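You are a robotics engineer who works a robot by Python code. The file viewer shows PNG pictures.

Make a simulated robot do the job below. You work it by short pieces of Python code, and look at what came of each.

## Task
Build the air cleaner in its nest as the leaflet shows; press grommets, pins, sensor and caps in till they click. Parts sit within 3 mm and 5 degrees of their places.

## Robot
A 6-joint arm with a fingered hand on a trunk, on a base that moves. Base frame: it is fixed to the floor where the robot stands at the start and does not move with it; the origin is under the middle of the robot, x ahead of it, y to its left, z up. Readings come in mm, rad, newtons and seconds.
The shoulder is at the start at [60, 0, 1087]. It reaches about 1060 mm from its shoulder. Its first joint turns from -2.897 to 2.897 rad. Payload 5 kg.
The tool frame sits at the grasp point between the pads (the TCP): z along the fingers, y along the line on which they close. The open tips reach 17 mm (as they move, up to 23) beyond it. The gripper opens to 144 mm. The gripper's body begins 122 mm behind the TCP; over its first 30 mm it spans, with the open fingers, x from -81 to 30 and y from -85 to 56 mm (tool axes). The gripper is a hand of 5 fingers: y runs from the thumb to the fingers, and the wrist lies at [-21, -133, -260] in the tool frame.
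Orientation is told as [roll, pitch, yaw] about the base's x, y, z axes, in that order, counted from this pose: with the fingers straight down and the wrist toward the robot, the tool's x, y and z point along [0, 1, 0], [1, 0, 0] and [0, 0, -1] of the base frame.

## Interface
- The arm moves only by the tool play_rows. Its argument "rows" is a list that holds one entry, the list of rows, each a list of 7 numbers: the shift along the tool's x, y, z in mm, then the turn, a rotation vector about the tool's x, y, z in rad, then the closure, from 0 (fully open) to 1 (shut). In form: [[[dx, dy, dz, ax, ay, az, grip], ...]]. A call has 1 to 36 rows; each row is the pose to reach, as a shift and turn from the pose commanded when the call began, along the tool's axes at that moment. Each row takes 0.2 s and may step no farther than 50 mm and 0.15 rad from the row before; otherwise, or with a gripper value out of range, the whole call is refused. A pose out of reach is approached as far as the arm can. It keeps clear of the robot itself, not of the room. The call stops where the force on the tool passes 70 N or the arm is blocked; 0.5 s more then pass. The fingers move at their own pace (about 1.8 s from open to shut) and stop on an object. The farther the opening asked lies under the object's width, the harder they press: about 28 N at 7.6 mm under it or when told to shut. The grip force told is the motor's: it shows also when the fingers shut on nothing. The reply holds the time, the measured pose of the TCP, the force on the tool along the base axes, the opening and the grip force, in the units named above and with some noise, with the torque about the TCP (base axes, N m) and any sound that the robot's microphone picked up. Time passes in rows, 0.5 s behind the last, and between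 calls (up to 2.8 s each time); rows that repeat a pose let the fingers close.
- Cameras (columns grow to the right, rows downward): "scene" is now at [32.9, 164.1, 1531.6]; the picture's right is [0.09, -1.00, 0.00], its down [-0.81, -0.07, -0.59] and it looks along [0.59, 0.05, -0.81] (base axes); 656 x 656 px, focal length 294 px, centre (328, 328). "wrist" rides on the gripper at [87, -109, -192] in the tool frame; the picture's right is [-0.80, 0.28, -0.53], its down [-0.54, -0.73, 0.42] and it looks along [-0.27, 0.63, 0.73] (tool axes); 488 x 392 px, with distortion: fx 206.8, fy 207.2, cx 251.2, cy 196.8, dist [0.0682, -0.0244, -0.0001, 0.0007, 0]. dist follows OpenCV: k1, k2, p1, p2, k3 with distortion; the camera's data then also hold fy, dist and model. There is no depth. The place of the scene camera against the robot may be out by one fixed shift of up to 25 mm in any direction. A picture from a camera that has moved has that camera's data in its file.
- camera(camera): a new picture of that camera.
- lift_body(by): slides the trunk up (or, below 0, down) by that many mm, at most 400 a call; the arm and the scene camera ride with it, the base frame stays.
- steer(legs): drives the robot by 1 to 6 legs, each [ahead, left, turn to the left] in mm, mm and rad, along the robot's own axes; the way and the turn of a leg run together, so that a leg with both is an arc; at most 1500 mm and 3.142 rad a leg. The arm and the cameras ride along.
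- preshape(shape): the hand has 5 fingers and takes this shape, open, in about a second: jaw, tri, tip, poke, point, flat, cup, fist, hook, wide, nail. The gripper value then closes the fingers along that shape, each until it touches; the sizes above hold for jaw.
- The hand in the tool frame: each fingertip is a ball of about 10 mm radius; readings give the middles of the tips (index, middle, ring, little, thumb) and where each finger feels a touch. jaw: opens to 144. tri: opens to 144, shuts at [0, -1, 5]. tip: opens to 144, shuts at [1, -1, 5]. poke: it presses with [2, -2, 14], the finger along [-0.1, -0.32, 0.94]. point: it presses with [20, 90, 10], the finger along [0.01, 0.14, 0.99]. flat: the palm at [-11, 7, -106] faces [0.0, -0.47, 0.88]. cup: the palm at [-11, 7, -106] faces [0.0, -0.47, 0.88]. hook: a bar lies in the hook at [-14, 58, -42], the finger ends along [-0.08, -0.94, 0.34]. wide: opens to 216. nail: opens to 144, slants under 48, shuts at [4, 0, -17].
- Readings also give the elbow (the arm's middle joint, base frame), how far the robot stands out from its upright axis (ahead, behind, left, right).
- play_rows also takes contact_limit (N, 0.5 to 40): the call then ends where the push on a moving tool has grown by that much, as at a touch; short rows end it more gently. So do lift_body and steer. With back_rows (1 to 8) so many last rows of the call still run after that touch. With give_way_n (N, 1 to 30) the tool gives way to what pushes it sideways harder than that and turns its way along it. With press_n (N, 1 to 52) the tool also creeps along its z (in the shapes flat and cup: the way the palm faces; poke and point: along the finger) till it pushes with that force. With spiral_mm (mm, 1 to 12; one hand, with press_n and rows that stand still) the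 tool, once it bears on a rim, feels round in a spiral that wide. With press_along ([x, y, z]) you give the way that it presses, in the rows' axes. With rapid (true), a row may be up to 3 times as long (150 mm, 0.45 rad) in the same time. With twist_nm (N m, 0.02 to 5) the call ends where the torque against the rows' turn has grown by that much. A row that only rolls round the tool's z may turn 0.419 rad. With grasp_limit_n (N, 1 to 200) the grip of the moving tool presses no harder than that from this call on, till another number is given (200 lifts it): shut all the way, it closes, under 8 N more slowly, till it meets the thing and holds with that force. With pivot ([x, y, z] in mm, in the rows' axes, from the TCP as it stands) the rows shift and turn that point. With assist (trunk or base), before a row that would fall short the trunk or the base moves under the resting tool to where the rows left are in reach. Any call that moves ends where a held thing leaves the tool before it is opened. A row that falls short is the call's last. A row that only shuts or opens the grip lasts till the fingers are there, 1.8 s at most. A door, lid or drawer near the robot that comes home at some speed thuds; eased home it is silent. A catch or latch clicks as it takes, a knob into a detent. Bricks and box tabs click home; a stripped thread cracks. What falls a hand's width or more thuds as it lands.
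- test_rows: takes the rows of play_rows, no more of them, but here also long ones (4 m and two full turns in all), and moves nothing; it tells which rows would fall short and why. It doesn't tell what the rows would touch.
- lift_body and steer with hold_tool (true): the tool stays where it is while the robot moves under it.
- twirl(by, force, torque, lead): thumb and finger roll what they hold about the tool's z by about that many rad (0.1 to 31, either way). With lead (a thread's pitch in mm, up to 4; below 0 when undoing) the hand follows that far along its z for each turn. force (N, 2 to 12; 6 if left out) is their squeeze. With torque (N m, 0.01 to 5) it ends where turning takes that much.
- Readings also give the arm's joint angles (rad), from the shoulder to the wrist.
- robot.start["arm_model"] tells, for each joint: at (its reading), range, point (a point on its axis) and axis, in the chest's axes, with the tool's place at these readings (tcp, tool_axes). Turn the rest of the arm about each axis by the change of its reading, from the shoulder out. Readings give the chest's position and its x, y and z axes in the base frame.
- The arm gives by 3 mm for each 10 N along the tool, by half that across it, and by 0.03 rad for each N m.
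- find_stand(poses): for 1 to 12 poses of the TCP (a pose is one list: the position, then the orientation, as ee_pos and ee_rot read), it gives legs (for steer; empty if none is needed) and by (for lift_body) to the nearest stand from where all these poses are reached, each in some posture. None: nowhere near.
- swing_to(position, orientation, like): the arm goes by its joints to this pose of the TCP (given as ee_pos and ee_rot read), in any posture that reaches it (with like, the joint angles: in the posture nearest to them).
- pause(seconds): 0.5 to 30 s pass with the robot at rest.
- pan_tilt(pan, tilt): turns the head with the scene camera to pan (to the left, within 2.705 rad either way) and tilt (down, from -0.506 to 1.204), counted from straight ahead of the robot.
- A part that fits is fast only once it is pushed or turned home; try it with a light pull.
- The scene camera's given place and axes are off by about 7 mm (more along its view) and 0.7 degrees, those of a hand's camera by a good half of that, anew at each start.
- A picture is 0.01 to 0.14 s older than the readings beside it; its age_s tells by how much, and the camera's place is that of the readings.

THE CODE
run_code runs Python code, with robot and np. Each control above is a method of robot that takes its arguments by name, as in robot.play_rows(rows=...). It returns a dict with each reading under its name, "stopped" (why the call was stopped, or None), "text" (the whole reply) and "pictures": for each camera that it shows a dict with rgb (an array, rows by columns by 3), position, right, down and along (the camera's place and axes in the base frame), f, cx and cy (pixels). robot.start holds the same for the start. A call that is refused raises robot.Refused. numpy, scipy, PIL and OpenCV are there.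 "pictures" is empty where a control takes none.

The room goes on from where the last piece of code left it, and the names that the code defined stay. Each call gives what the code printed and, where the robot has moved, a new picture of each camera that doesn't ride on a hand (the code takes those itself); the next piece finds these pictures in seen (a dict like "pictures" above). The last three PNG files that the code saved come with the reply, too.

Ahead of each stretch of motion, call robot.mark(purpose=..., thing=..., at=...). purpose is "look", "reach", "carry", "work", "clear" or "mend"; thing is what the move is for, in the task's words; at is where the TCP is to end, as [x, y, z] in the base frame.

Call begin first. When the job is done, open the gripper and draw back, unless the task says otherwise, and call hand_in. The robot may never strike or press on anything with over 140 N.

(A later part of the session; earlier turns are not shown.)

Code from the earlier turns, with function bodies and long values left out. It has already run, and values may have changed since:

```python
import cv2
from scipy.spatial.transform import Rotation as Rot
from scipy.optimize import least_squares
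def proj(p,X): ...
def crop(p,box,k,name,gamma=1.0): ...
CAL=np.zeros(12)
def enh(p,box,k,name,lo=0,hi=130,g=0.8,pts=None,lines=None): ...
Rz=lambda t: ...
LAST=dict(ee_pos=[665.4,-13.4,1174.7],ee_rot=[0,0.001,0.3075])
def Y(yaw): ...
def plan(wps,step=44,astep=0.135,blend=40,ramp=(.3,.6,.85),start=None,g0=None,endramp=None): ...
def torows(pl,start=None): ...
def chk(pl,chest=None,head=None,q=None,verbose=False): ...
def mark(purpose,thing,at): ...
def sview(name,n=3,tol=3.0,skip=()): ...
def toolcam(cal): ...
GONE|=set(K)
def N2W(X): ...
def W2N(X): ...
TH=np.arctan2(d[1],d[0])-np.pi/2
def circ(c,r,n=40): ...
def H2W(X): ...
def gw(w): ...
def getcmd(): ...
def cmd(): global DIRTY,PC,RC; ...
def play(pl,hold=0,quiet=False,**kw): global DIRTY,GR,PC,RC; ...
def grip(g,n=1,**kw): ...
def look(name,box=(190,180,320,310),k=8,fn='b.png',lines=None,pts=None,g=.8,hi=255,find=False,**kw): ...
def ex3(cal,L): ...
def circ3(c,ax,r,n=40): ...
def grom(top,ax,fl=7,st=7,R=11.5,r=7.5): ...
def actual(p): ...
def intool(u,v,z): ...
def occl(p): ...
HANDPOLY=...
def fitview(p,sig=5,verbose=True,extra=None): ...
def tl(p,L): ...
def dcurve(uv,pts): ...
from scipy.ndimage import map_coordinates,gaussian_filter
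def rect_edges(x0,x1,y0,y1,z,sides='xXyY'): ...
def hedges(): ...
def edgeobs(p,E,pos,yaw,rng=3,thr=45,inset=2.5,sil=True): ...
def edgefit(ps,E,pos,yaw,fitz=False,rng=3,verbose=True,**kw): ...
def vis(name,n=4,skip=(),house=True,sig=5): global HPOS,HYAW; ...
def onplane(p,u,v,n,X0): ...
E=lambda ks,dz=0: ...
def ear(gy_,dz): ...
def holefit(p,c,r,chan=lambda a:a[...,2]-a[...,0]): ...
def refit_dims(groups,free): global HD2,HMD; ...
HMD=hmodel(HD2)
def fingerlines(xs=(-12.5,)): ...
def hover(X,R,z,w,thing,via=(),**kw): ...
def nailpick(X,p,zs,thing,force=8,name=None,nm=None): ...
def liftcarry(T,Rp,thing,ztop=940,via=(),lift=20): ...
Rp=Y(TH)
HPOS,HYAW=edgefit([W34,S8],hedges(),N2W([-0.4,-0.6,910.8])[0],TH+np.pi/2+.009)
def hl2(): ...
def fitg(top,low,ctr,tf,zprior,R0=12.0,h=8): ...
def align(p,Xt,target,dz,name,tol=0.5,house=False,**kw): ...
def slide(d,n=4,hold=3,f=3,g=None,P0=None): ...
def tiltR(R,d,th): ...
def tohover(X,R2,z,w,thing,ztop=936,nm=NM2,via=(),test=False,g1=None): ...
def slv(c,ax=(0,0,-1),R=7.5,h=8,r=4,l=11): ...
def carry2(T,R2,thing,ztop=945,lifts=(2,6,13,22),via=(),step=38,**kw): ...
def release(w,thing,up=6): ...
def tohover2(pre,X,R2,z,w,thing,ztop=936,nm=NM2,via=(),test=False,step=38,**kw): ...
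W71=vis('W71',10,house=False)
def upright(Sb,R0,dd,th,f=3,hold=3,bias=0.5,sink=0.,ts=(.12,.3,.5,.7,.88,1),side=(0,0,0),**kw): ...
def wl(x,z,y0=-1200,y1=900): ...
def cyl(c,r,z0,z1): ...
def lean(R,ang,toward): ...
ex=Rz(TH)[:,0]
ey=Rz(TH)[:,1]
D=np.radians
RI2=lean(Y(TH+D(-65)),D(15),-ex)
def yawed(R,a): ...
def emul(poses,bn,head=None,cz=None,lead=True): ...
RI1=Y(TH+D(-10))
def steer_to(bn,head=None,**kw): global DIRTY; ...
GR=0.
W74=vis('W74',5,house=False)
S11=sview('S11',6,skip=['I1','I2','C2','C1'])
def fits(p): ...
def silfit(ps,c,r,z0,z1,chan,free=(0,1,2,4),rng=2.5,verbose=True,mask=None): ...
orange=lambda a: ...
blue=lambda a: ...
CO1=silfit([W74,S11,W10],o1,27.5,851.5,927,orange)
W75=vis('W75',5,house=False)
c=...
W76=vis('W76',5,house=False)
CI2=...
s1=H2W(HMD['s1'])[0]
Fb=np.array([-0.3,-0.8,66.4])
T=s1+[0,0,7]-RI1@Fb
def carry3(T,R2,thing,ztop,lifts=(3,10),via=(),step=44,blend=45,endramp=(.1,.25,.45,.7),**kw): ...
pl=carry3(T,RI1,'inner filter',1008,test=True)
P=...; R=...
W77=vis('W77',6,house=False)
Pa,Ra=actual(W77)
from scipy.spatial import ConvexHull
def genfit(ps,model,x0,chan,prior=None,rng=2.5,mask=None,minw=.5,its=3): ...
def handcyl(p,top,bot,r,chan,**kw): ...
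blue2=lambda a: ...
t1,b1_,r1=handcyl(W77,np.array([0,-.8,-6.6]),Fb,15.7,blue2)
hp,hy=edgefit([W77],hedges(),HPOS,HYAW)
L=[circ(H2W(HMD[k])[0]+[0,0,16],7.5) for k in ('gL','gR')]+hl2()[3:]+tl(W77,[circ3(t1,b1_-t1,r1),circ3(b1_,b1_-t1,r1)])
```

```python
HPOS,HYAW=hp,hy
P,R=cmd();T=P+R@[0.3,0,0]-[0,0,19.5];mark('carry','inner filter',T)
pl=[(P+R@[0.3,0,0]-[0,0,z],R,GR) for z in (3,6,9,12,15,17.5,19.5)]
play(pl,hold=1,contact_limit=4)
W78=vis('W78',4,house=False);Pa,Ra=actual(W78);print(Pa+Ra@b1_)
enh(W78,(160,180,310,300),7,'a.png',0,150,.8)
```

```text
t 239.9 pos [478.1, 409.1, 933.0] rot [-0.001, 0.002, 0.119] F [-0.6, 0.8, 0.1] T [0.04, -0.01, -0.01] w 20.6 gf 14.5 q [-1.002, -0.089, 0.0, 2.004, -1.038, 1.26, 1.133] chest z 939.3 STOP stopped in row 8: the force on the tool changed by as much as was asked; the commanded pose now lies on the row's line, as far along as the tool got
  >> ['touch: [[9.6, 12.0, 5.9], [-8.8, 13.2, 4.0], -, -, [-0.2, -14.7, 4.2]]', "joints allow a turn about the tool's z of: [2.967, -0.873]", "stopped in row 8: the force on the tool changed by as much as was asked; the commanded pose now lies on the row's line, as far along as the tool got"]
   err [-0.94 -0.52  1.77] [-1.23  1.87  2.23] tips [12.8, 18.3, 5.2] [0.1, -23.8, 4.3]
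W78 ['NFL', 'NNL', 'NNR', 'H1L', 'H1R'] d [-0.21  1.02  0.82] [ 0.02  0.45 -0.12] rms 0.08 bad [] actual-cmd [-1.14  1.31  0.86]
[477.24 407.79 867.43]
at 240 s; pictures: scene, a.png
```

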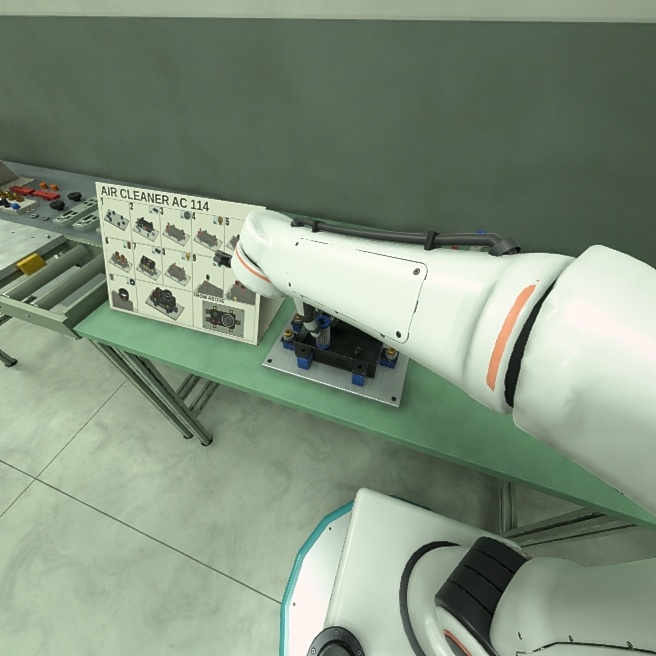

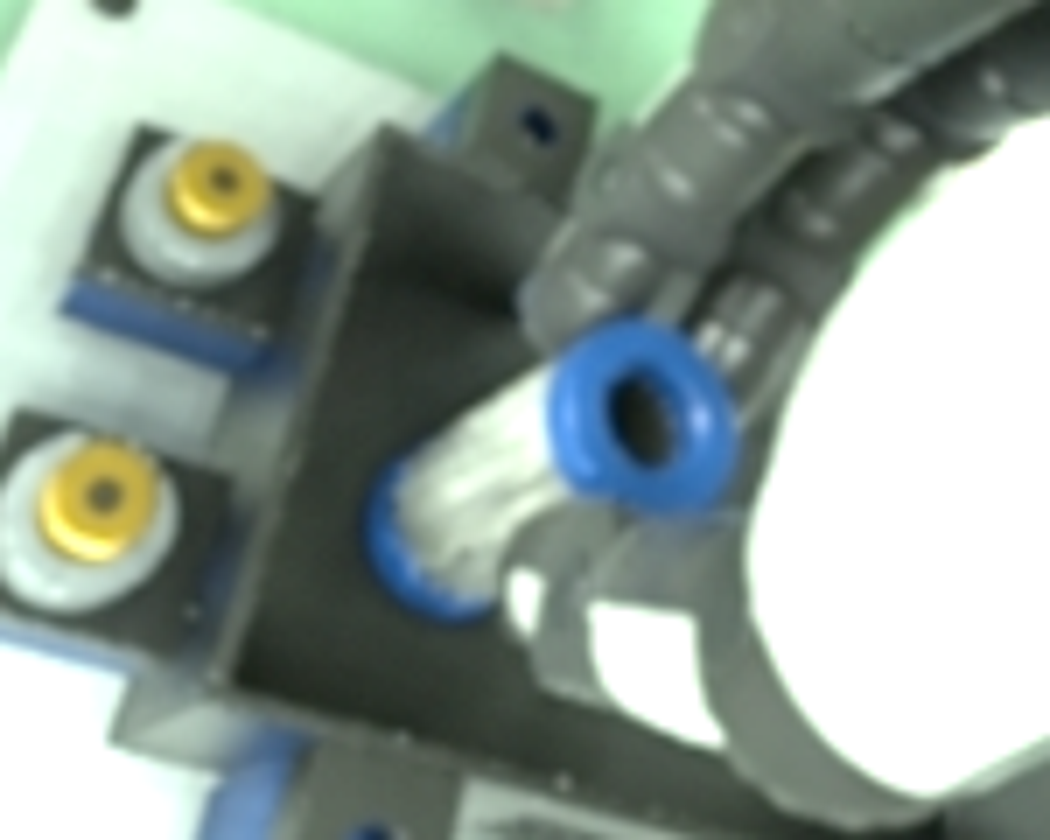

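```python
P,R=cmd()
play([(P-[0,0,1.5],R,GR)]*3,press_n=5)
HPT=np.array([[12,32,5,10],[11,48,-17,10],[11,66,-48,12],[15,50,-100,14],[30,56,-122,0],[34,0,-122,0],[30,-85,-122,0],[87,-109,-192,35],[-21,-133,-260,60],[-13,66,-48,12],[-82,58,-90,0],[-60,30,-41,0],[0,-34,4,10],[0,-75,-60,18]],float)
def wallx(pl,pts=HPT):
    w=[(W2N(P+pts[:,:3]@R.T)[:,0]+pts[:,3]) for P,R,g in pl];w=np.array(w);i,j=np.unravel_index(w.argmax(),w.shape);return w.max(),i,j
G2=np.r_[CI2[:2],908.5]-RI2@[0,0.3,5.3];print(G2,W2N(G2),wallx([(G2,RI2,0)]),W2N(G2+HPT[:,:3]@RI2.T)[:,0]+HPT[:,3])
pre=release(46,'inner filter',up=14)
P,R,g=pre[-1];T=G2+[0,0,38]
pl=plan([(np.r_[P[:2],985],R,g),(N2W([330,-200,985])[0],RI2,gw(46)),(T+[0,0,25],None,None),(T,None,None)],start=(P,R),g0=g,blend=[40,60,22],step=44,ramp=(.4,.7),endramp=(.15,.35,.6));chk(pre+pl);print(wallx(pl))
print(robot.test_rows(rows=[torows(pre+pl,cmd())])['text'].split('\n')[0])
```

```text
t 241.0 pos [478.2, 410.1, 933.7] rot [-0.001, 0.0, 0.119] F [-1.5, -1.2, 4.1] T [0.02, 0.04, 0.0] w 19.9 gf 14.0 q [-1.002, -0.087, 0.0, 2.002, -1.038, 1.258, 1.134] chest z 939.3  
  >> ['mean force: [-1.39, -0.86, 5.95]', 'touch: [[9.5, 11.5, 5.8], [-9.0, 13.1, 4.9], -, -, [-0.2, -16.1, 4.8]]', "joints allow a turn about the tool's z of: [2.967, -0.873]"]
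   err [-0.83  1.29  2.24] [-2.76 -1.68  0.92] tips [12.8, 18.3, 5.2] [0.1, -23.8, 4.3]
[1038.06  249.01  913.59] [ 490.67 -271.2   913.59] (np.float64(526.8185709444019), np.int64(0), np.int64(2)) [525.53 525.49 526.82 512.33 508.22 488.86 450.66 507.64 410.7  505.81 419.27 439.78 487.83 462.52]
n 21 maxerr 0.0 q end [-0.19  0.93  0.    0.58 -1.15  1.52  1.06] min|q5| 1.25 max q3 2.00 min q3 0.51 maxstep 0.25
(np.float64(526.8185709444019), np.int64(16), np.int64(2))
every row is in reach
at 241 s; pictures: scene
```

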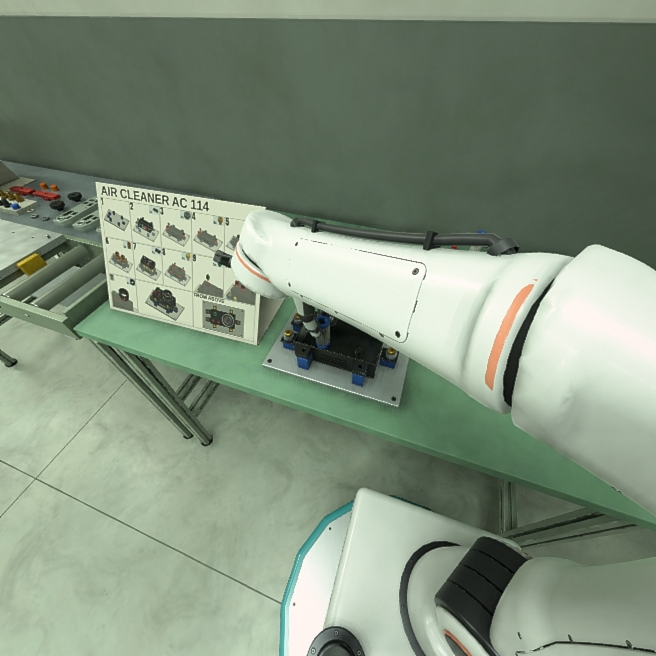

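```python
GONE.add('I1')
mark('clear','inner filter',pre[-1][0]);play(pre,quiet=True);mark('reach','inner filter',G2);play(pl,hold=1)
W79=vis('W79',5,house=False);Pa,Ra=actual(W79)
c=silfit([W79],CI2,15.5,851.5,924.5,blue,free=(0,1),mask=lambda p,q:cv2.pointPolygonTest(HANDPOLY,(float(q[0]),float(q[1])),True)<30)
print(c[:2]-(Pa+Ra@[0,0.3,5.3])[:2])
enh(W79,(130,130,330,330),5,'a.png',0,255,1,lines=cyl(c,15.5,851.5,924.5))
crop(W79,(0,0,488,392),2.2,'b.png')
```

```text
t 247.5 pos [1039.0, 249.4, 951.1] rot [0.238, -0.11, -0.855] F [0.2, 0.0, 0.4] T [-0.03, -0.01, -0.02] w 45.0 gf 0.0 q [-0.183, 0.92, 0.0, 0.595, -1.152, 1.51, 1.068] chest z 939.1  
  >> ["joints allow a turn about the tool's z of: [0.0, -1.047]"]
   err [ 0.94  0.39 -0.49] [-0.45 -0.09  1.26] tips [13.8, 33.2, 6.3] [0.7, -34.9, 4.4]
W79 [] d [0. 0. 0.] [0. 0. 0.] rms 0.00 bad [] actual-cmd [ 0.94  0.39 -0.49]
cyl [1038.87  249.38   15.5   851.5   924.5 ] nest [ 491.55 -271.07] n 60 med 0.11
[-1.64 -0.18]
at 248 s; pictures: scene, a.png, b.png
```

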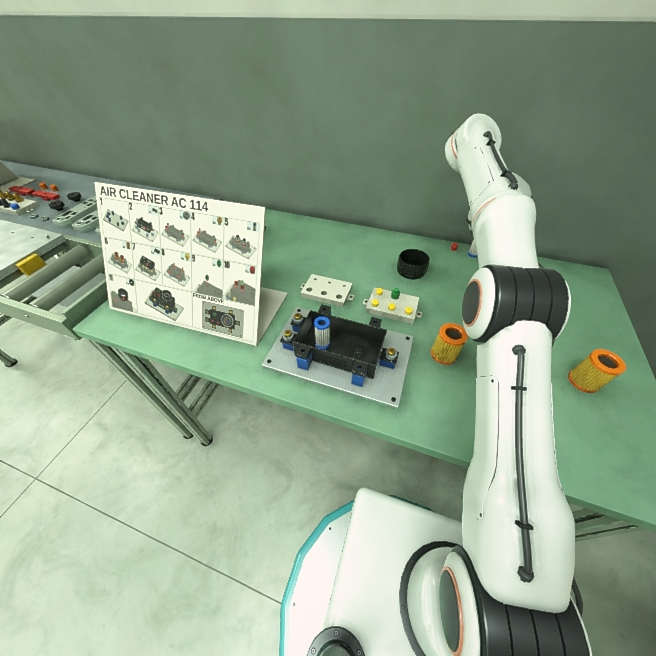

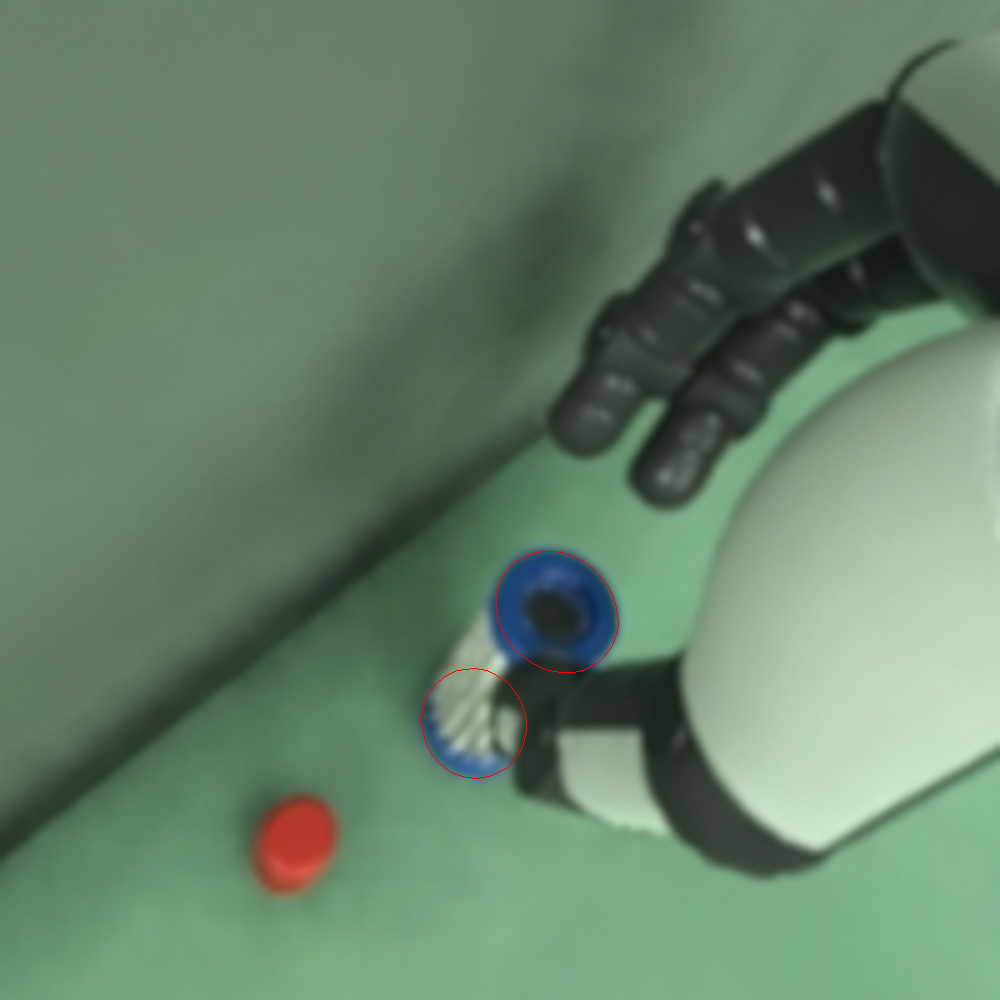

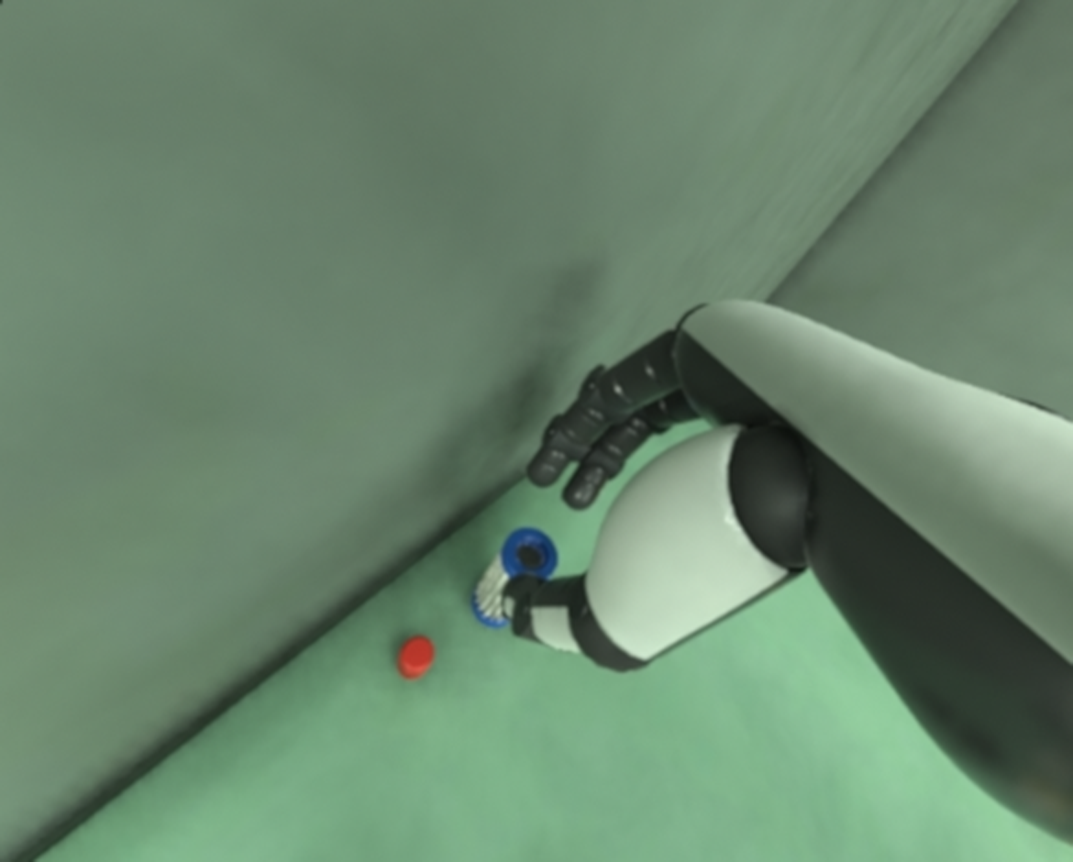

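```python
P,R=cmd();T=P+[-1.5,-.2,0];T[2]=914
mark('reach','inner filter',T)
play(plan([(T,None,gw(42))],start=(P,R),step=12,ramp=(.5,),endramp=(.4,)),quiet=True,contact_limit=6)
assert not LAST['stopped'],LAST['stopped']
grip(1.0,n=3,grasp_limit_n=14)
W80=vis('W80',5,house=False);Pa,Ra=actual(W80);print(LAST['fingertips'])
tp=Ra.T@(np.r_[c[:2],924.5]-Pa);bt=Ra.T@(np.r_[c[:2],851.5]-Pa);print(tp,bt)
t0,b0_,r0=handcyl(W80,tp,bt,15.7,blue2)
enh(W80,(190,180,310,300),8,'a.png',0,255,1,lines=tl(W80,[circ3(t0,b0_-t0,r0),circ3(b0_,b0_-t0,r0)]))
```

```text
t 251.1 pos [1036.1, 249.4, 915.5] rot [0.237, -0.109, -0.856] F [-1.0, 0.0, -0.8] T [0.01, 0.03, -0.03] w 20.8 gf 9.5 q [-0.185, 0.878, 0.0, 0.756, -1.14, 1.4, 1.194] chest z 939.1  
  >> ['mean force: [-0.07, -0.03, -0.1]', 'touch: [[11.8, 14.6, 5.0], [-8.1, 12.9, 5.3], -, -, [-0.1, -14.2, 5.3]]', "joints allow a turn about the tool's z of: [0.175, -0.873]"]
   err [-0.46  0.59  1.5 ] [-0.35  1.32  0.16] tips [12.3, 21.6, 5.7] [-1.5, -23.4, 3.9]
W80 [] d [0. 0. 0.] [0. 0. 0.] rms 0.00 bad [] actual-cmd [-0.46  0.59  1.5 ]
[[12.3, 21.6, 5.7], [-13.4, 20.4, 4.4], [-35.4, -10.3, -83.7], [-51.1, -11.3, -92.7], [-1.5, -23.4, 3.9]]
[ 4.07  2.79 -8.02] [-12.9   -5.12  62.54]
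fit [  4.58   3.08 -11.23  -4.17  15.76] n 46 med 0.10
at 251 s; pictures: scene, a.png
```

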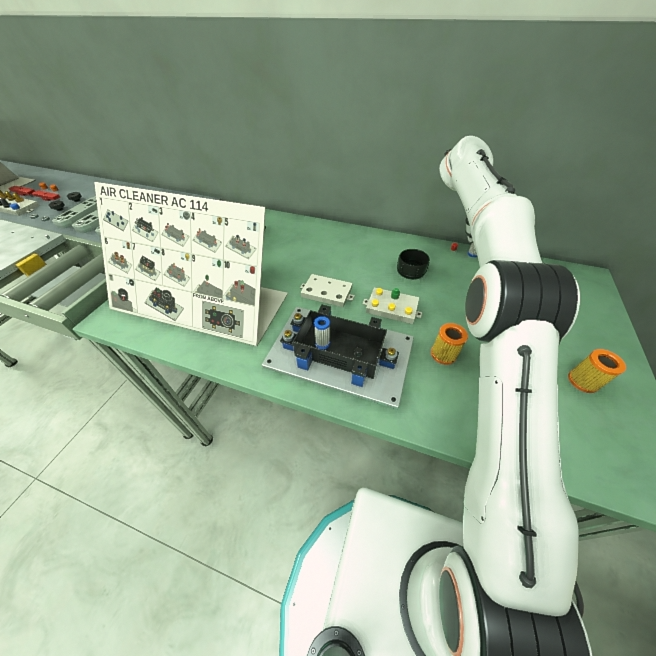

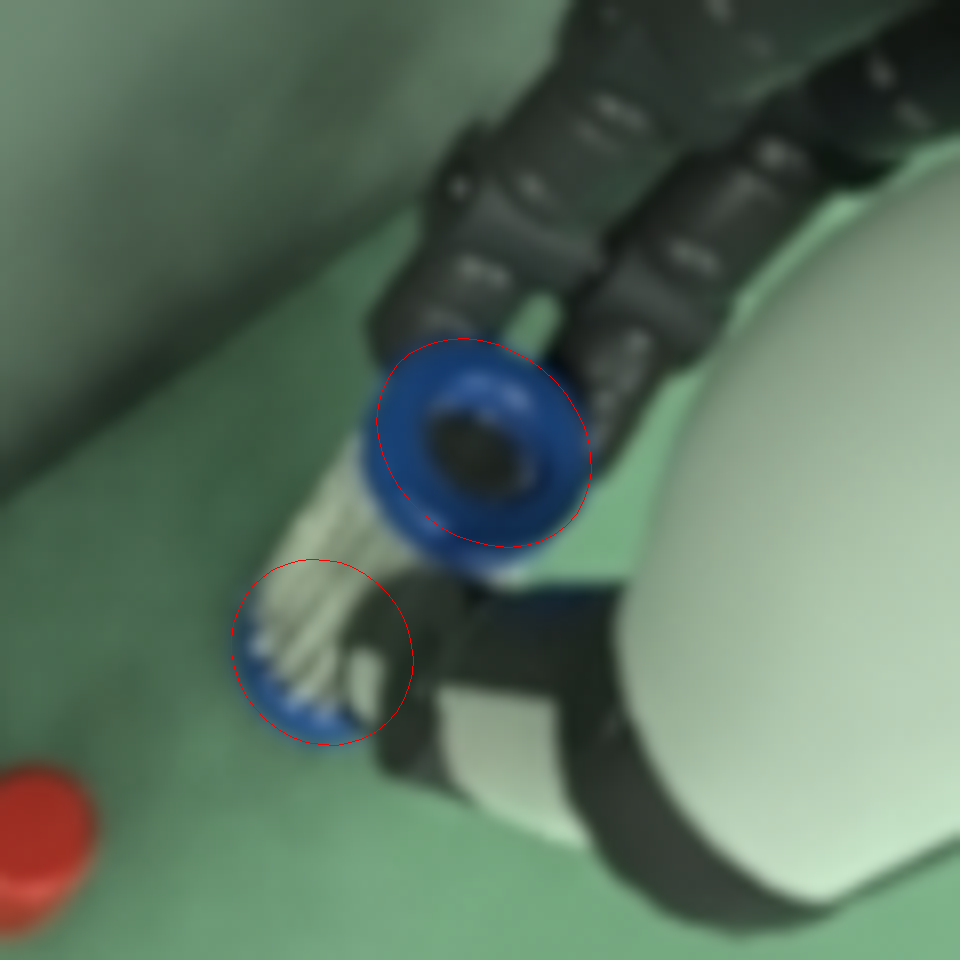

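```python
def plumb(R,ax):
    a=R@ax/np.linalg.norm(ax);w=np.cross(a,[0,0,-1]);return Rot.from_rotvec(w/np.linalg.norm(w)*np.arcsin(np.linalg.norm(w))).as_matrix()@R
GONE.add('I2')
s2=H2W(HMD['s2'])[0];R2=plumb(yawed(RI2,D(12)),b0_-t0);T=s2+[0,0,10]-R2@b0_
P,R=cmd();mark('carry','inner filter',T)
pl=[(P+[0,0,z],R,GR) for z in (3,10)]
pl+=plan([(P+[0,0,55]-10*ex,R),(P+[0,0,92]-120*ex+30*ey,None),(np.r_[T[:2],1010],R2),(T,None)],start=pl[-1][:2],blend=[25,50,45],step=44,ramp=(.35,.6,.85),endramp=(.1,.25,.45,.7));chk(pl)
print([round((P_+R_@b0_)[2]) for P_,R_,g in pl],robot.test_rows(rows=[torows(pl,cmd())])['text'].split('\n')[0])
play(pl,hold=1)
W81=vis('W81',6,house=False);Pa,Ra=actual(W81)
t1,b1_,r1=handcyl(W81,t0,b0_,15.7,blue2,rng=3.5)
hp,hy=edgefit([W81],hedges(),HPOS,HYAW)
print('foot-spigot',Rp.T@(Pa+Ra@b1_-(hp+Rz(hy)@HMD['s2'])),'axis',Rp.T@Ra@(b1_-t1)/73)
L=hl2()[3:]+tl(W81,[circ3(t1,b1_-t1,r1),circ3(b1_,b1_-t1,r1)])
enh(W81,(140,180,330,350),6,'a.png',0,150,.8,lines=L)
```

```text
n 21 maxerr 0.0 q end [-1.06 -0.13  0.    2.07 -1.29  1.72  1.74] min|q5| 1.41 max q3 2.07 min q3 0.70 maxstep 0.19
[854, 861, 875, 898, 915, 928, 938, 943, 943, 944, 944, 944, 945, 945, 946, 946, 942, 920, 902, 891, 887] every row is in reach
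t 255.7 pos [497.1, 327.8, 953.3] rot [0.216, -0.103, -0.644] F [-0.4, -0.2, 0.1] T [0.02, -0.03, 0.04] w 18.9 gf 13.7 q [-1.052, -0.133, 0.0, 2.065, -1.297, 1.728, 1.735] chest z 940.0  
  >> ['touch: [[9.8, 14.5, 4.7], [-8.1, 12.5, 5.9], -, -, [1.7, -15.2, 6.2]]', "joints allow a turn about the tool's z of: [2.094, -1.396]"]
   err [-1.01  0.02  2.39] [-5.37  0.18  0.54] tips [11.8, 21.0, 6.7] [-0.3, -24.0, 5.4]
W81 ['NFL', 'NFR', 'H1R', 'H2L', 'P1', 'P2', 'P3', 'P4'] d [ 1.36  0.63 -1.08] [-0.04  0.42  0.5 ] rms 0.35 bad ['NFR'] actual-cmd [0.35 0.65 1.3 ]
fit [ 5.    1.85 -8.97 -4.9  16.03] n 46 med 0.13
edgefit n [130] nest [  0.14   0.89 910.8 ] yaw -3.1 bias -0.03 med 0.10 sd [0.05 0.04 0.02]
foot-spigot [  2.03   1.23 -11.7 ] axis [0.   0.02 0.99]
at 256 s; pictures: scene, a.png
```

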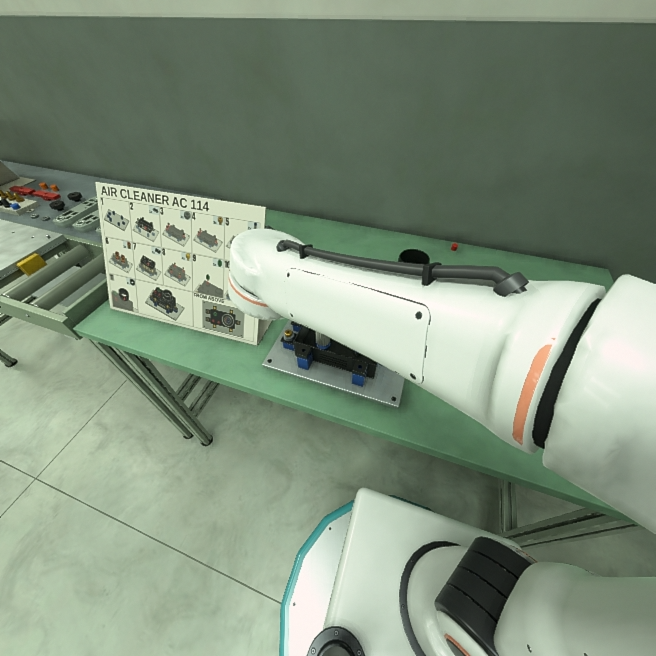

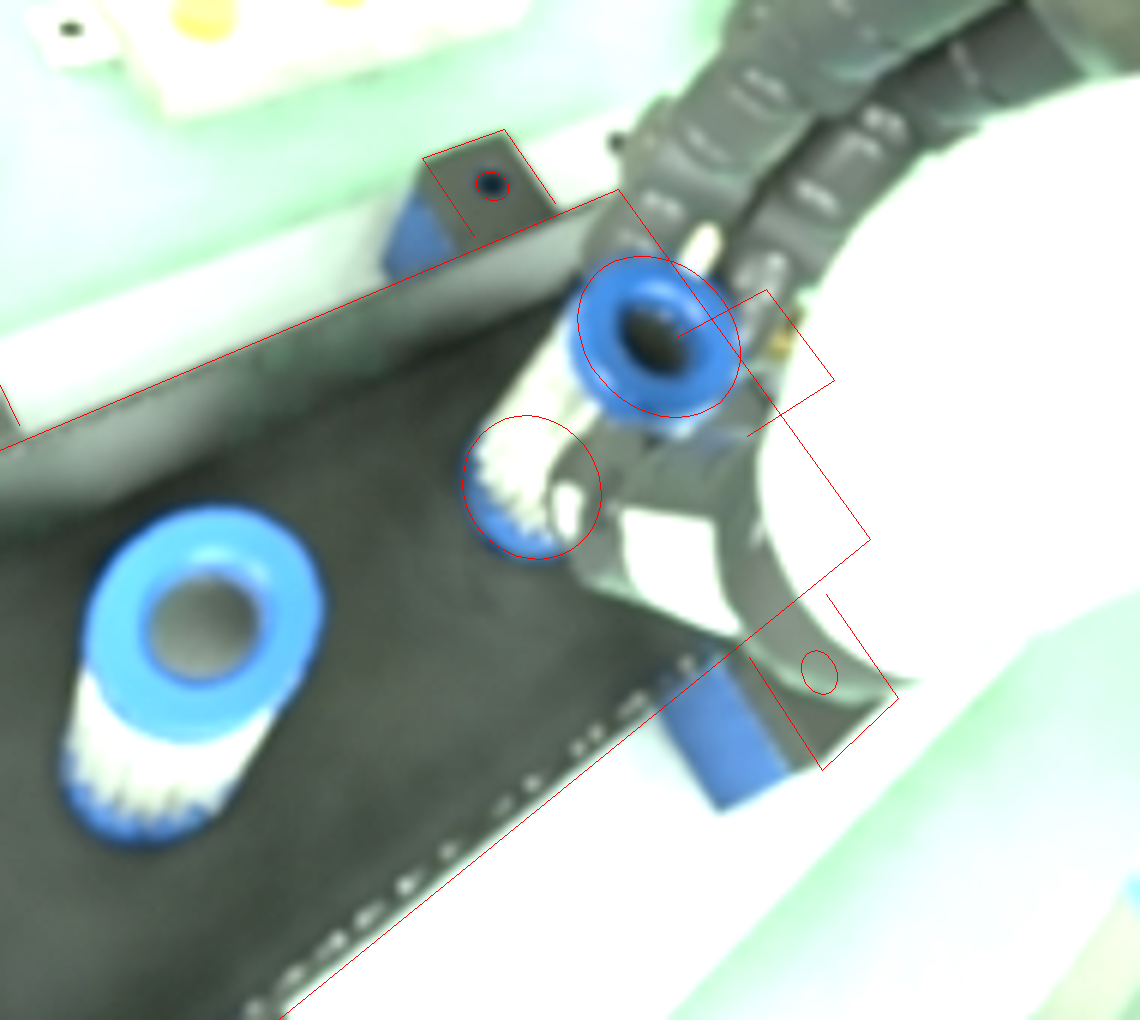

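```python
HPOS,HYAW=hp,hy
P,R=cmd();d=Rp@[-2.1,-1.1,0];T=P+d-[0,0,23];mark('carry','inner filter',T)
pl=[(P+d*min(1,z/5)-[0,0,z],R,GR) for z in (2.5,5,8,11,14,17,20,23)]
play(pl,hold=1,contact_limit=4)
W82=vis('W82',4,house=False);Pa,Ra=actual(W82);print(Pa+Ra@b1_,Rp.T@(Pa+Ra@b1_-H2W(HMD['s2'])[0]))
enh(W82,(160,180,310,300),7,'a.png',0,150,.8)
```

```text
t 258.0 pos [498.3, 326.7, 931.6] rot [0.217, -0.1, -0.643] F [-0.2, 0.6, 0.5] T [0.01, 0.07, -0.02] w 19.1 gf 14.5 q [-1.049, -0.117, 0.0, 2.101, -1.278, 1.674, 1.792] chest z 939.9 STOP stopped in row 9: the force on the tool changed by as much as was asked; the commanded pose now lies on the row's line, as far along as the tool got
  >> ['touch: [[11.5, 13.9, 5.1], [-7.9, 11.3, 6.0], -, -, [2.1, -15.7, 4.9]]', "joints allow a turn about the tool's z of: [2.094, -1.396]", "stopped in row 9: the force on the tool changed by as much as was asked; the commanded pose now lies on the row's line, as far along as the tool got"]
   err [0.64 1.24 3.69] [-2.78  1.98  1.65] tips [14.3, 21.1, 5.2] [-1.4, -23.7, 4.4]
W82 ['NFL', 'NFR', 'H1R', 'H2L', 'P1', 'P2', 'P3', 'P4'] d [ 0.37  0.48 -0.41] [-0.22  0.88  0.07] rms 0.65 bad ['NFR'] actual-cmd [0.36 1.22 1.79]
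[502.55 330.09 868.01] [0.96 0.99 9.32]
at 258 s; pictures: scene, a.png
```

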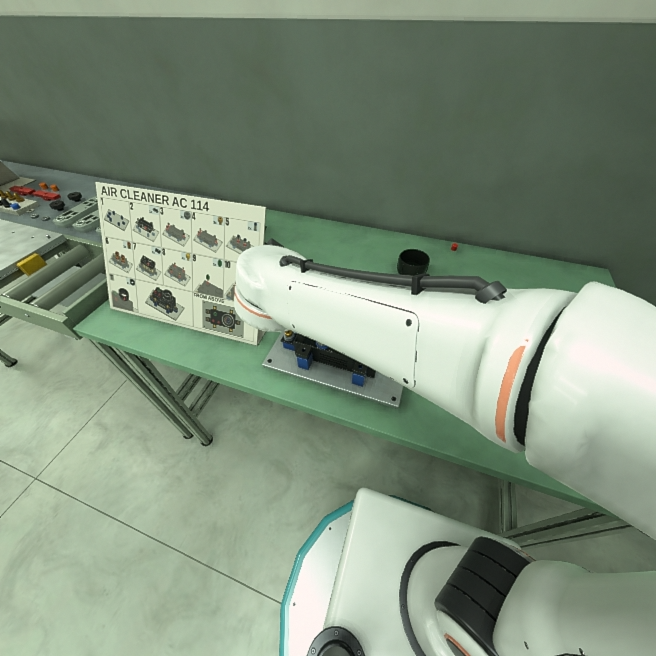

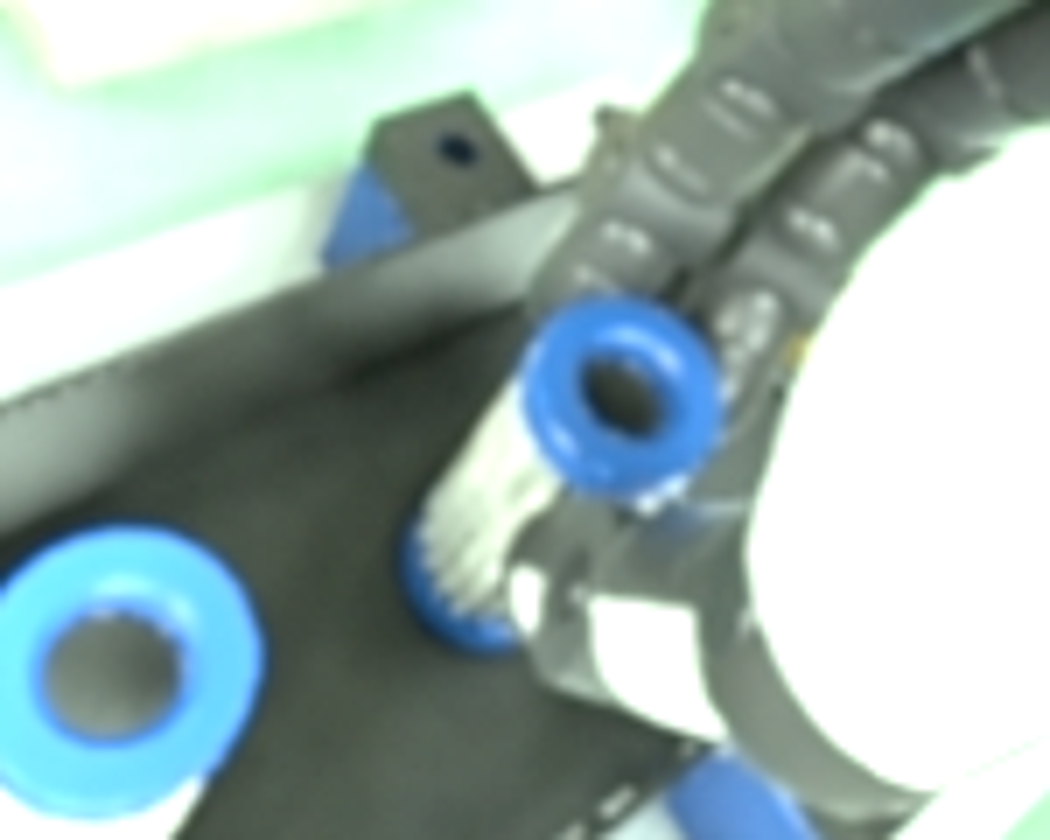

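```python
P,R=cmd();dn=list(R.T@[0,0,-1])
play([(P-[0,0,1.5],R,GR)]*3,press_n=5,press_along=dn)
RO=Y(TH+D(-15));OT=np.array([0,0,0.])
pre=release(46,'inner filter',up=14)
P,R,g=pre[-1];T=np.r_[CO1[:2],950]
pl=plan([(np.r_[P[:2],985],R,gw(52)),(T+[0,0,38],RO,gw(78)),(T,None,None)],start=(P,R),g0=g,blend=[30,30],step=44,ramp=(.4,.7),endramp=(.15,.35,.6));chk(pre+pl)
print(robot.test_rows(rows=[torows(pre+pl,cmd())])['text'].split('\n')[0])
play(pre,quiet=True);mark('reach','outer filter',T-[0,0,32]);play(pl,hold=1)
W83=vis('W83',5,house=True);Pa,Ra=actual(W83)
nohand=lambda p,q:cv2.pointPolygonTest(HANDPOLY,(float(q[0]),float(q[1])),True)<30
c=silfit([W83],CO1,27.9,851.5,926,orange,free=(0,1),mask=nohand);print(Ra.T@(np.r_[c[:2],926]-Pa))
S13=sview('S13',5,skip=['C1','C2']);fits(S13)
CA=silfit([W83,S13,W82,W81],H2W(HMD['s1'])[0],15.7,867,940,blue2,free=(0,1,4))
enh(W83,(0,0,488,392),2.5,'a.png',0,255,1,lines=cyl(c,27.9,851.5,926)+cyl(H2W(HMD['s1'])[0],15.7,867,940)+cyl(H2W(HMD['s2'])[0],15.7,867,940))
```

```text
t 258.8 pos [497.0, 326.5, 930.4] rot [0.219, -0.1, -0.643] F [-0.3, 0.4, 5.7] T [0.04, 0.04, 0.03] w 19.3 gf 14.1 q [-1.049, -0.117, 0.0, 2.105, -1.278, 1.67, 1.798] chest z 940.0  
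  >> ['mean force: [0.33, -0.12, 4.99]', 'touch: [[10.8, 14.5, 5.8], [-8.4, 11.7, 5.9], -, -, [2.0, -15.0, 6.4]]', "joints allow a turn about the tool's z of: [2.094, -1.396]"]
   err [-1.32  0.54  2.5 ] [-0.29 -0.61  1.69] tips [14.3, 21.1, 5.2] [0.1, -22.8, 3.9]
n 13 maxerr 0.0 q end [-0.3  -0.4   0.    2.24 -0.72  0.93  0.58] min|q5| 0.93 max q3 2.24 min q3 2.04 maxstep 0.27
every row is in reach
t 263.1 pos [625.8, 177.3, 949.6] rot [-0.001, 0.003, 0.029] F [-0.4, 0.0, 0.4] T [0.01, -0.05, -0.02] w 77.7 gf 0.2 q [-0.298, -0.4, 0.0, 2.238, -0.721, 0.932, 0.576] chest z 940.0  
  >> ["joints allow a turn about the tool's z of: [3.491, -2.443]"]
   err [ 2.42  0.67 -0.4 ] [-1.09  2.97 -0.5 ] tips [11.6, 49.7, 5.8] [0.4, -50.1, 5.3]
W83 ['NFR', 'H1R', 'H2L', 'H2R', 'P1', 'P2', 'P3', 'P4'] d [-0.07  0.58  0.7 ] [0.71 0.18 0.08] rms 0.09 bad [] actual-cmd [2.35 1.25 0.3 ]
edgefit n [32] nest [ -0.1    0.75 910.8 ] yaw 1.8 bias 0.07 med 0.06 sd [0.14 0.12 0.02]
cyl [623.09 176.47  27.9  851.5  926.  ] nest [  72.35 -221.49] n 75 med 0.17
[-1.31 -2.65 24.31]
S13 ['NFL', 'NFR', 'NNL', 'NNR', 'H1L', 'H1R', 'H2L', 'H2R', 'P1', 'P2', 'P3', 'P4']
['NFL', 'NFR', 'NNL', 'NNR', 'H1L', 'H1R', 'H2L', 'H2R', 'P1', 'P2', 'P3', 'P4'] [ 0.36  0.38 -0.27  0.    0.   -0.  ] rms 0.1279605741741527
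cyl [477.41 408.71  15.7  867.   942.96] nest [-0.5 42.8] n 216 med 0.49
at 263 s; pictures: scene, a.png
```

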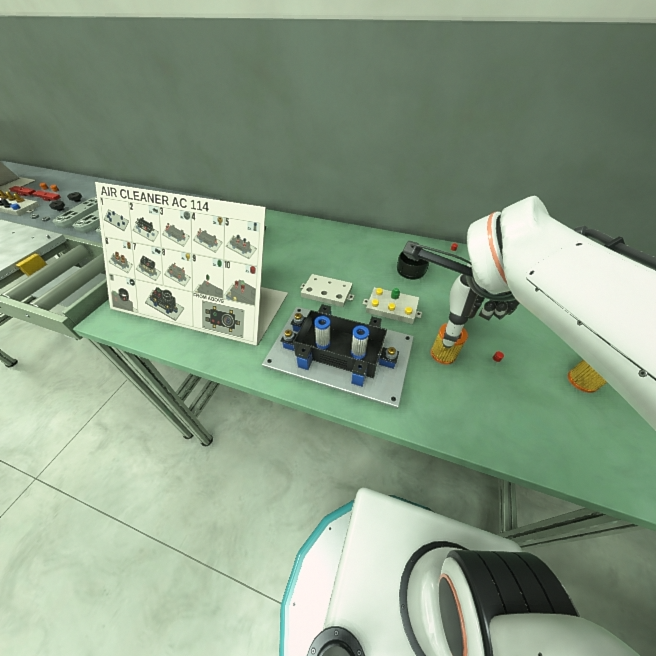

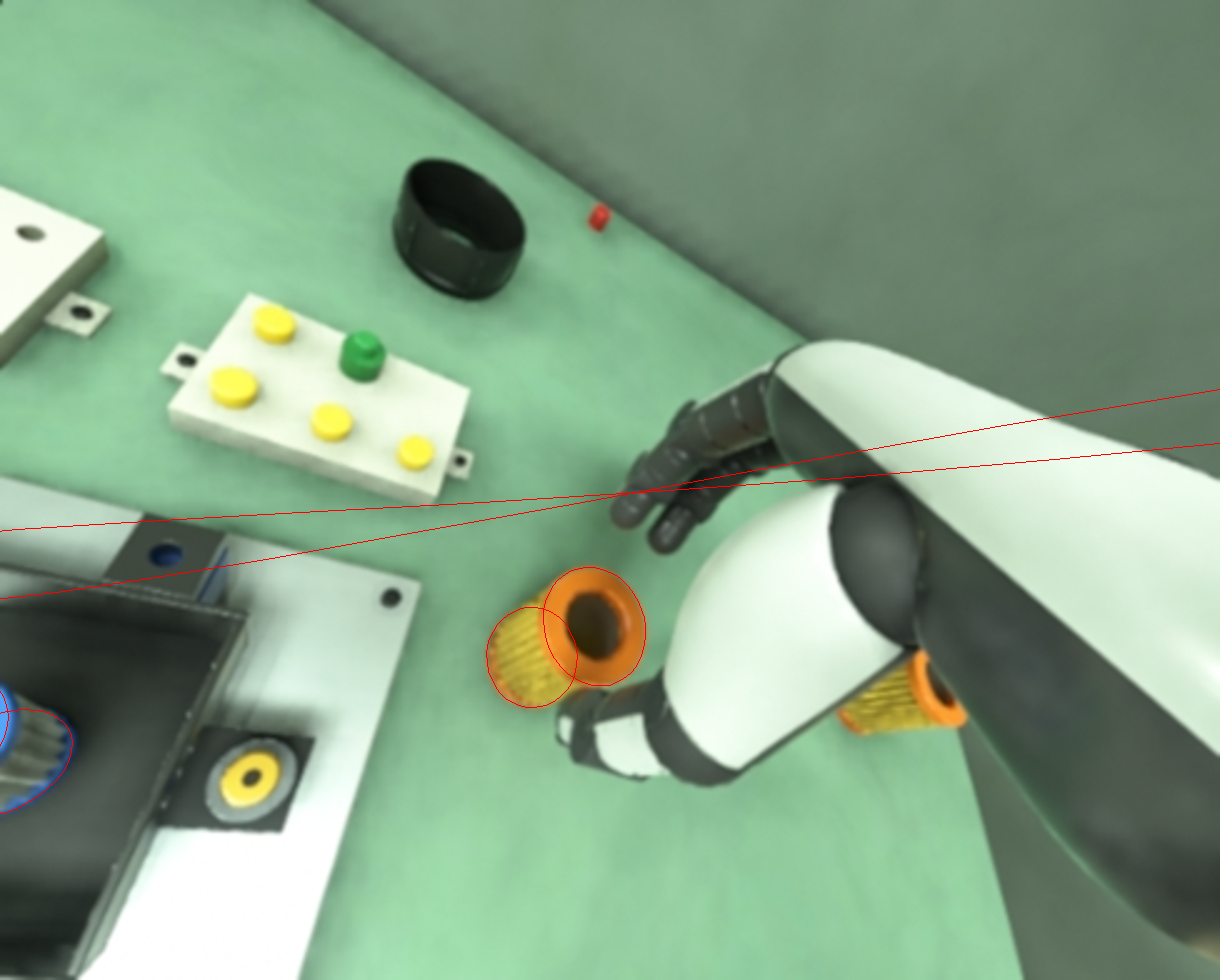

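```python
P,R=cmd();T=P+R@[-1.1,-2.3,0];T[2]=918
mark('reach','outer filter',T)
play(plan([(T+[0,0,18],None,None),(T,None,gw(70))],start=(P,R),blend=8,step=12,ramp=(.5,),endramp=(.4,)),quiet=True,contact_limit=6)
assert not LAST['stopped'],LAST['stopped']
grip(1.0,n=3,grasp_limit_n=16)
W84=vis('W84',5,house=False);Pa,Ra=actual(W84)
tp=Ra.T@(np.r_[c[:2],926]-Pa);bt=Ra.T@(np.r_[c[:2],851.5]-Pa);print(tp,bt)
t0,b0_,r0=handcyl(W84,tp,bt,27.9,orange,mask=nohand)
assert 40<LAST['width']<60
s1=H2W(HMD['s1'])[0];R2=plumb(Y(TH+D(-15)),b0_-t0);T=np.r_[s1[:2],948]-R2@b0_
P,R=cmd();mark('carry','outer filter',T)
pl=[(P+[0,0,z],R,GR) for z in (3,10)]
pl+=plan([(np.r_[P[:2],1032],R),(np.r_[T[:2],1032],R2),(T,None)],start=pl[-1][:2],blend=[55,14],step=44,ramp=(.35,.6,.85),endramp=(.1,.25,.45,.7));chk(pl)
print([W2N(P_+R_@b0_).round() for P_,R_,g in pl],robot.test_rows(rows=[torows(pl,cmd())])['text'].split('\n')[0])
enh(W84,(190,180,310,300),8,'a.png',0,255,1,lines=tl(W84,[circ3(t0,b0_-t0,r0),circ3(b0_,b0_-t0,r0)]))
```

```text
t 266.8 pos [621.0, 175.8, 917.2] rot [0.0, 0.001, 0.027] F [-0.2, -0.4, -0.3] T [0.03, -0.02, 0.0] w 47.1 gf 15.3 q [-0.304, -0.393, 0.0, 2.311, -0.742, 0.85, 0.663] chest z 940.0  
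  >> ['mean force: [0.04, 0.08, 0.18]', 'touch: [[11.0, 25.2, 6.1], [-10.1, 25.7, 5.4], -, -, [2.2, -27.4, 3.0]]', "joints allow a turn about the tool's z of: [3.491, -0.349]"]
   err [-0.11  0.34 -0.8 ] [-0.03  1.   -2.5 ] tips [12.2, 34.1, 6.1] [0.0, -34.8, 4.2]
W84 ['NFR', 'H1R', 'H2L', 'H2R', 'P1', 'P2', 'P3', 'P4'] d [0.63 0.98 0.88] [0.57 0.35 0.76] rms 0.10 bad [] actual-cmd [0.51 1.33 0.08]
[-0.35  1.44 -7.92] [-0.36  1.52 66.58]
fit [ 0.33  1.8   0.19  0.52 27.91] n 40 med 0.08
n 15 maxerr 0.0 q end [-1.03 -0.1   0.    1.82 -1.11  1.53  1.01] min|q5| 0.85 max q3 2.31 min q3 1.80 maxstep 0.13
[array([  71., -222.,  854.]), array([  71., -222.,  861.]), array([  71., -222.,  875.]), array([  71., -222.,  899.]), array([  70., -219.,  933.]), array([  63., -194.,  961.]), array([  53., -156.,  965.]), array([  43., -118.,  965.]), array([ 33., -79., 965.]), array([ 22., -41., 965.]), array([ 12.,  -3., 965.]), array([  5.,  24., 965.]), array([  0.,  41., 962.]), array([ -0.,  42., 952.]), array([ -0.,  42., 948.])] every row is in reach
at 267 s; pictures: scene, a.png
```

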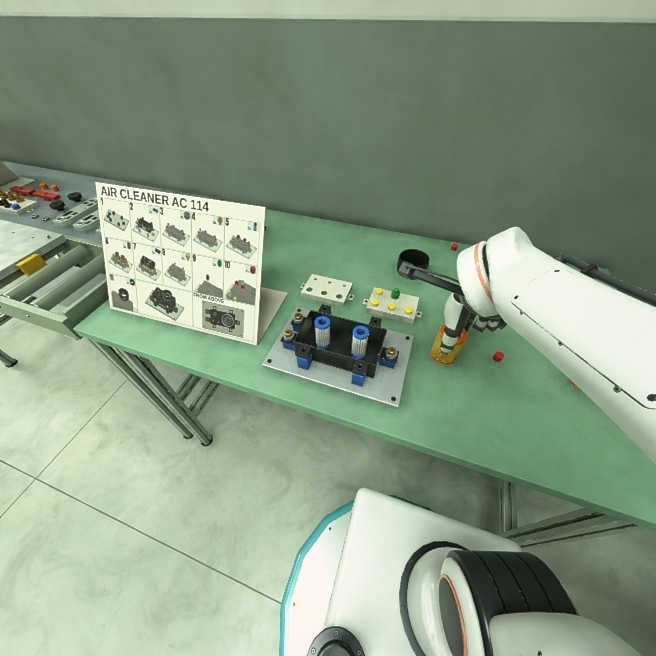

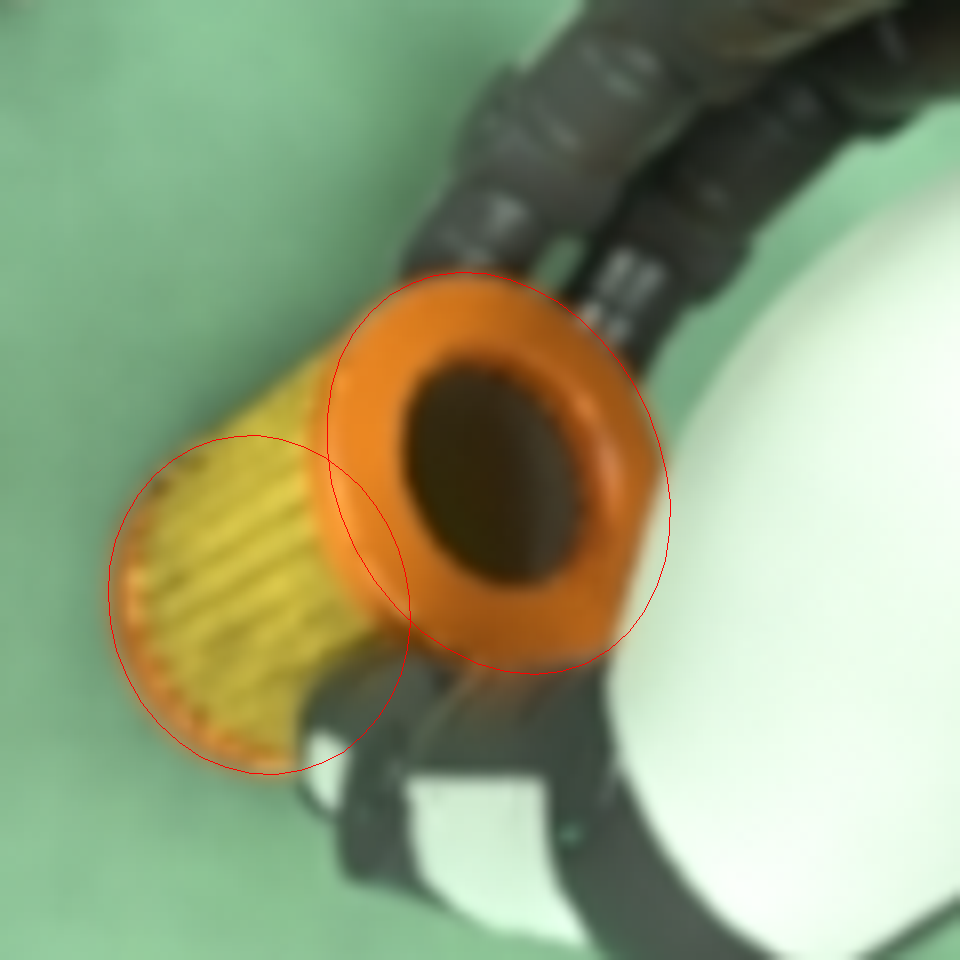

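```python
play(pl,hold=1)
W85=vis('W85',6,house=False);Pa,Ra=actual(W85)
t1,b1_,r1=handcyl(W85,t0,b0_,27.9,orange,mask=nohand,rng=3.5)
hp,hy=edgefit([W85],hedges(),HPOS,HYAW)
def ringfit(ps,c,r,chan,rb=8.3,**kw):
    pass
A=silfit([W81,W82,S13],H2W(HMD['s1'])[0],15.9,867,940.5,blue2,free=(0,1))
print('foot-spigot',Rp.T@(Pa+Ra@b1_-(hp+Rz(hy)@HMD['s1'])),'axis',Rp.T@Ra@(b1_-t1)/74)
L=hl2()[3:]+tl(W85,[circ3(t1,b1_-t1,r1),circ3(b1_,b1_-t1,r1)])+cyl(hp+Rz(hy)@HMD['s1'],15.7,867,940.5)+cyl(hp+Rz(hy)@HMD['s2'],15.7,867,940.5)
enh(W85,(140,180,330,350),6,'a.png',0,200,.8,lines=L)
```

```text
t 270.1 pos [476.6, 408.5, 1014.5] rot [0.003, -0.012, 0.031] F [0.6, 0.3, 0.2] T [-0.01, 0.0, 0.01] w 47.1 gf 15.9 q [-1.026, -0.103, 0.0, 1.822, -1.11, 1.531, 1.005] chest z 940.0  
  >> ['touch: [[11.1, 25.8, 6.0], [-10.5, 26.6, 5.3], -, -, [2.1, -26.9, 4.1]]', "joints allow a turn about the tool's z of: [1.222, -2.967]"]
   err [ 0.4   0.51 -0.06] [0.88 5.14 1.53] tips [12.8, 33.1, 5.9] [0.0, -34.8, 4.2]
W85 ['NFL', 'NNL', 'NNR', 'H1L', 'H1R', 'H2L', 'P4'] d [-0.4   1.23  0.6 ] [-0.54  0.9   0.1 ] rms 0.06 bad [] actual-cmd [-0.    1.74  0.54]
fit [-0.04  1.33  0.2   0.38 28.3 ] n 40 med 0.20
edgefit n [32] nest [  0.65   0.43 910.8 ] yaw 2.6 bias -0.00 med 0.08 sd [0.3  0.22 0.02]
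cyl [478.03 408.56  15.9  867.   940.5 ] nest [ 0.05 42.47] n 187 med 0.44
foot-spigot [  2.17  -0.65 -71.2 ] axis [0.01 0.   1.01]
at 270 s; pictures: scene, a.png
```

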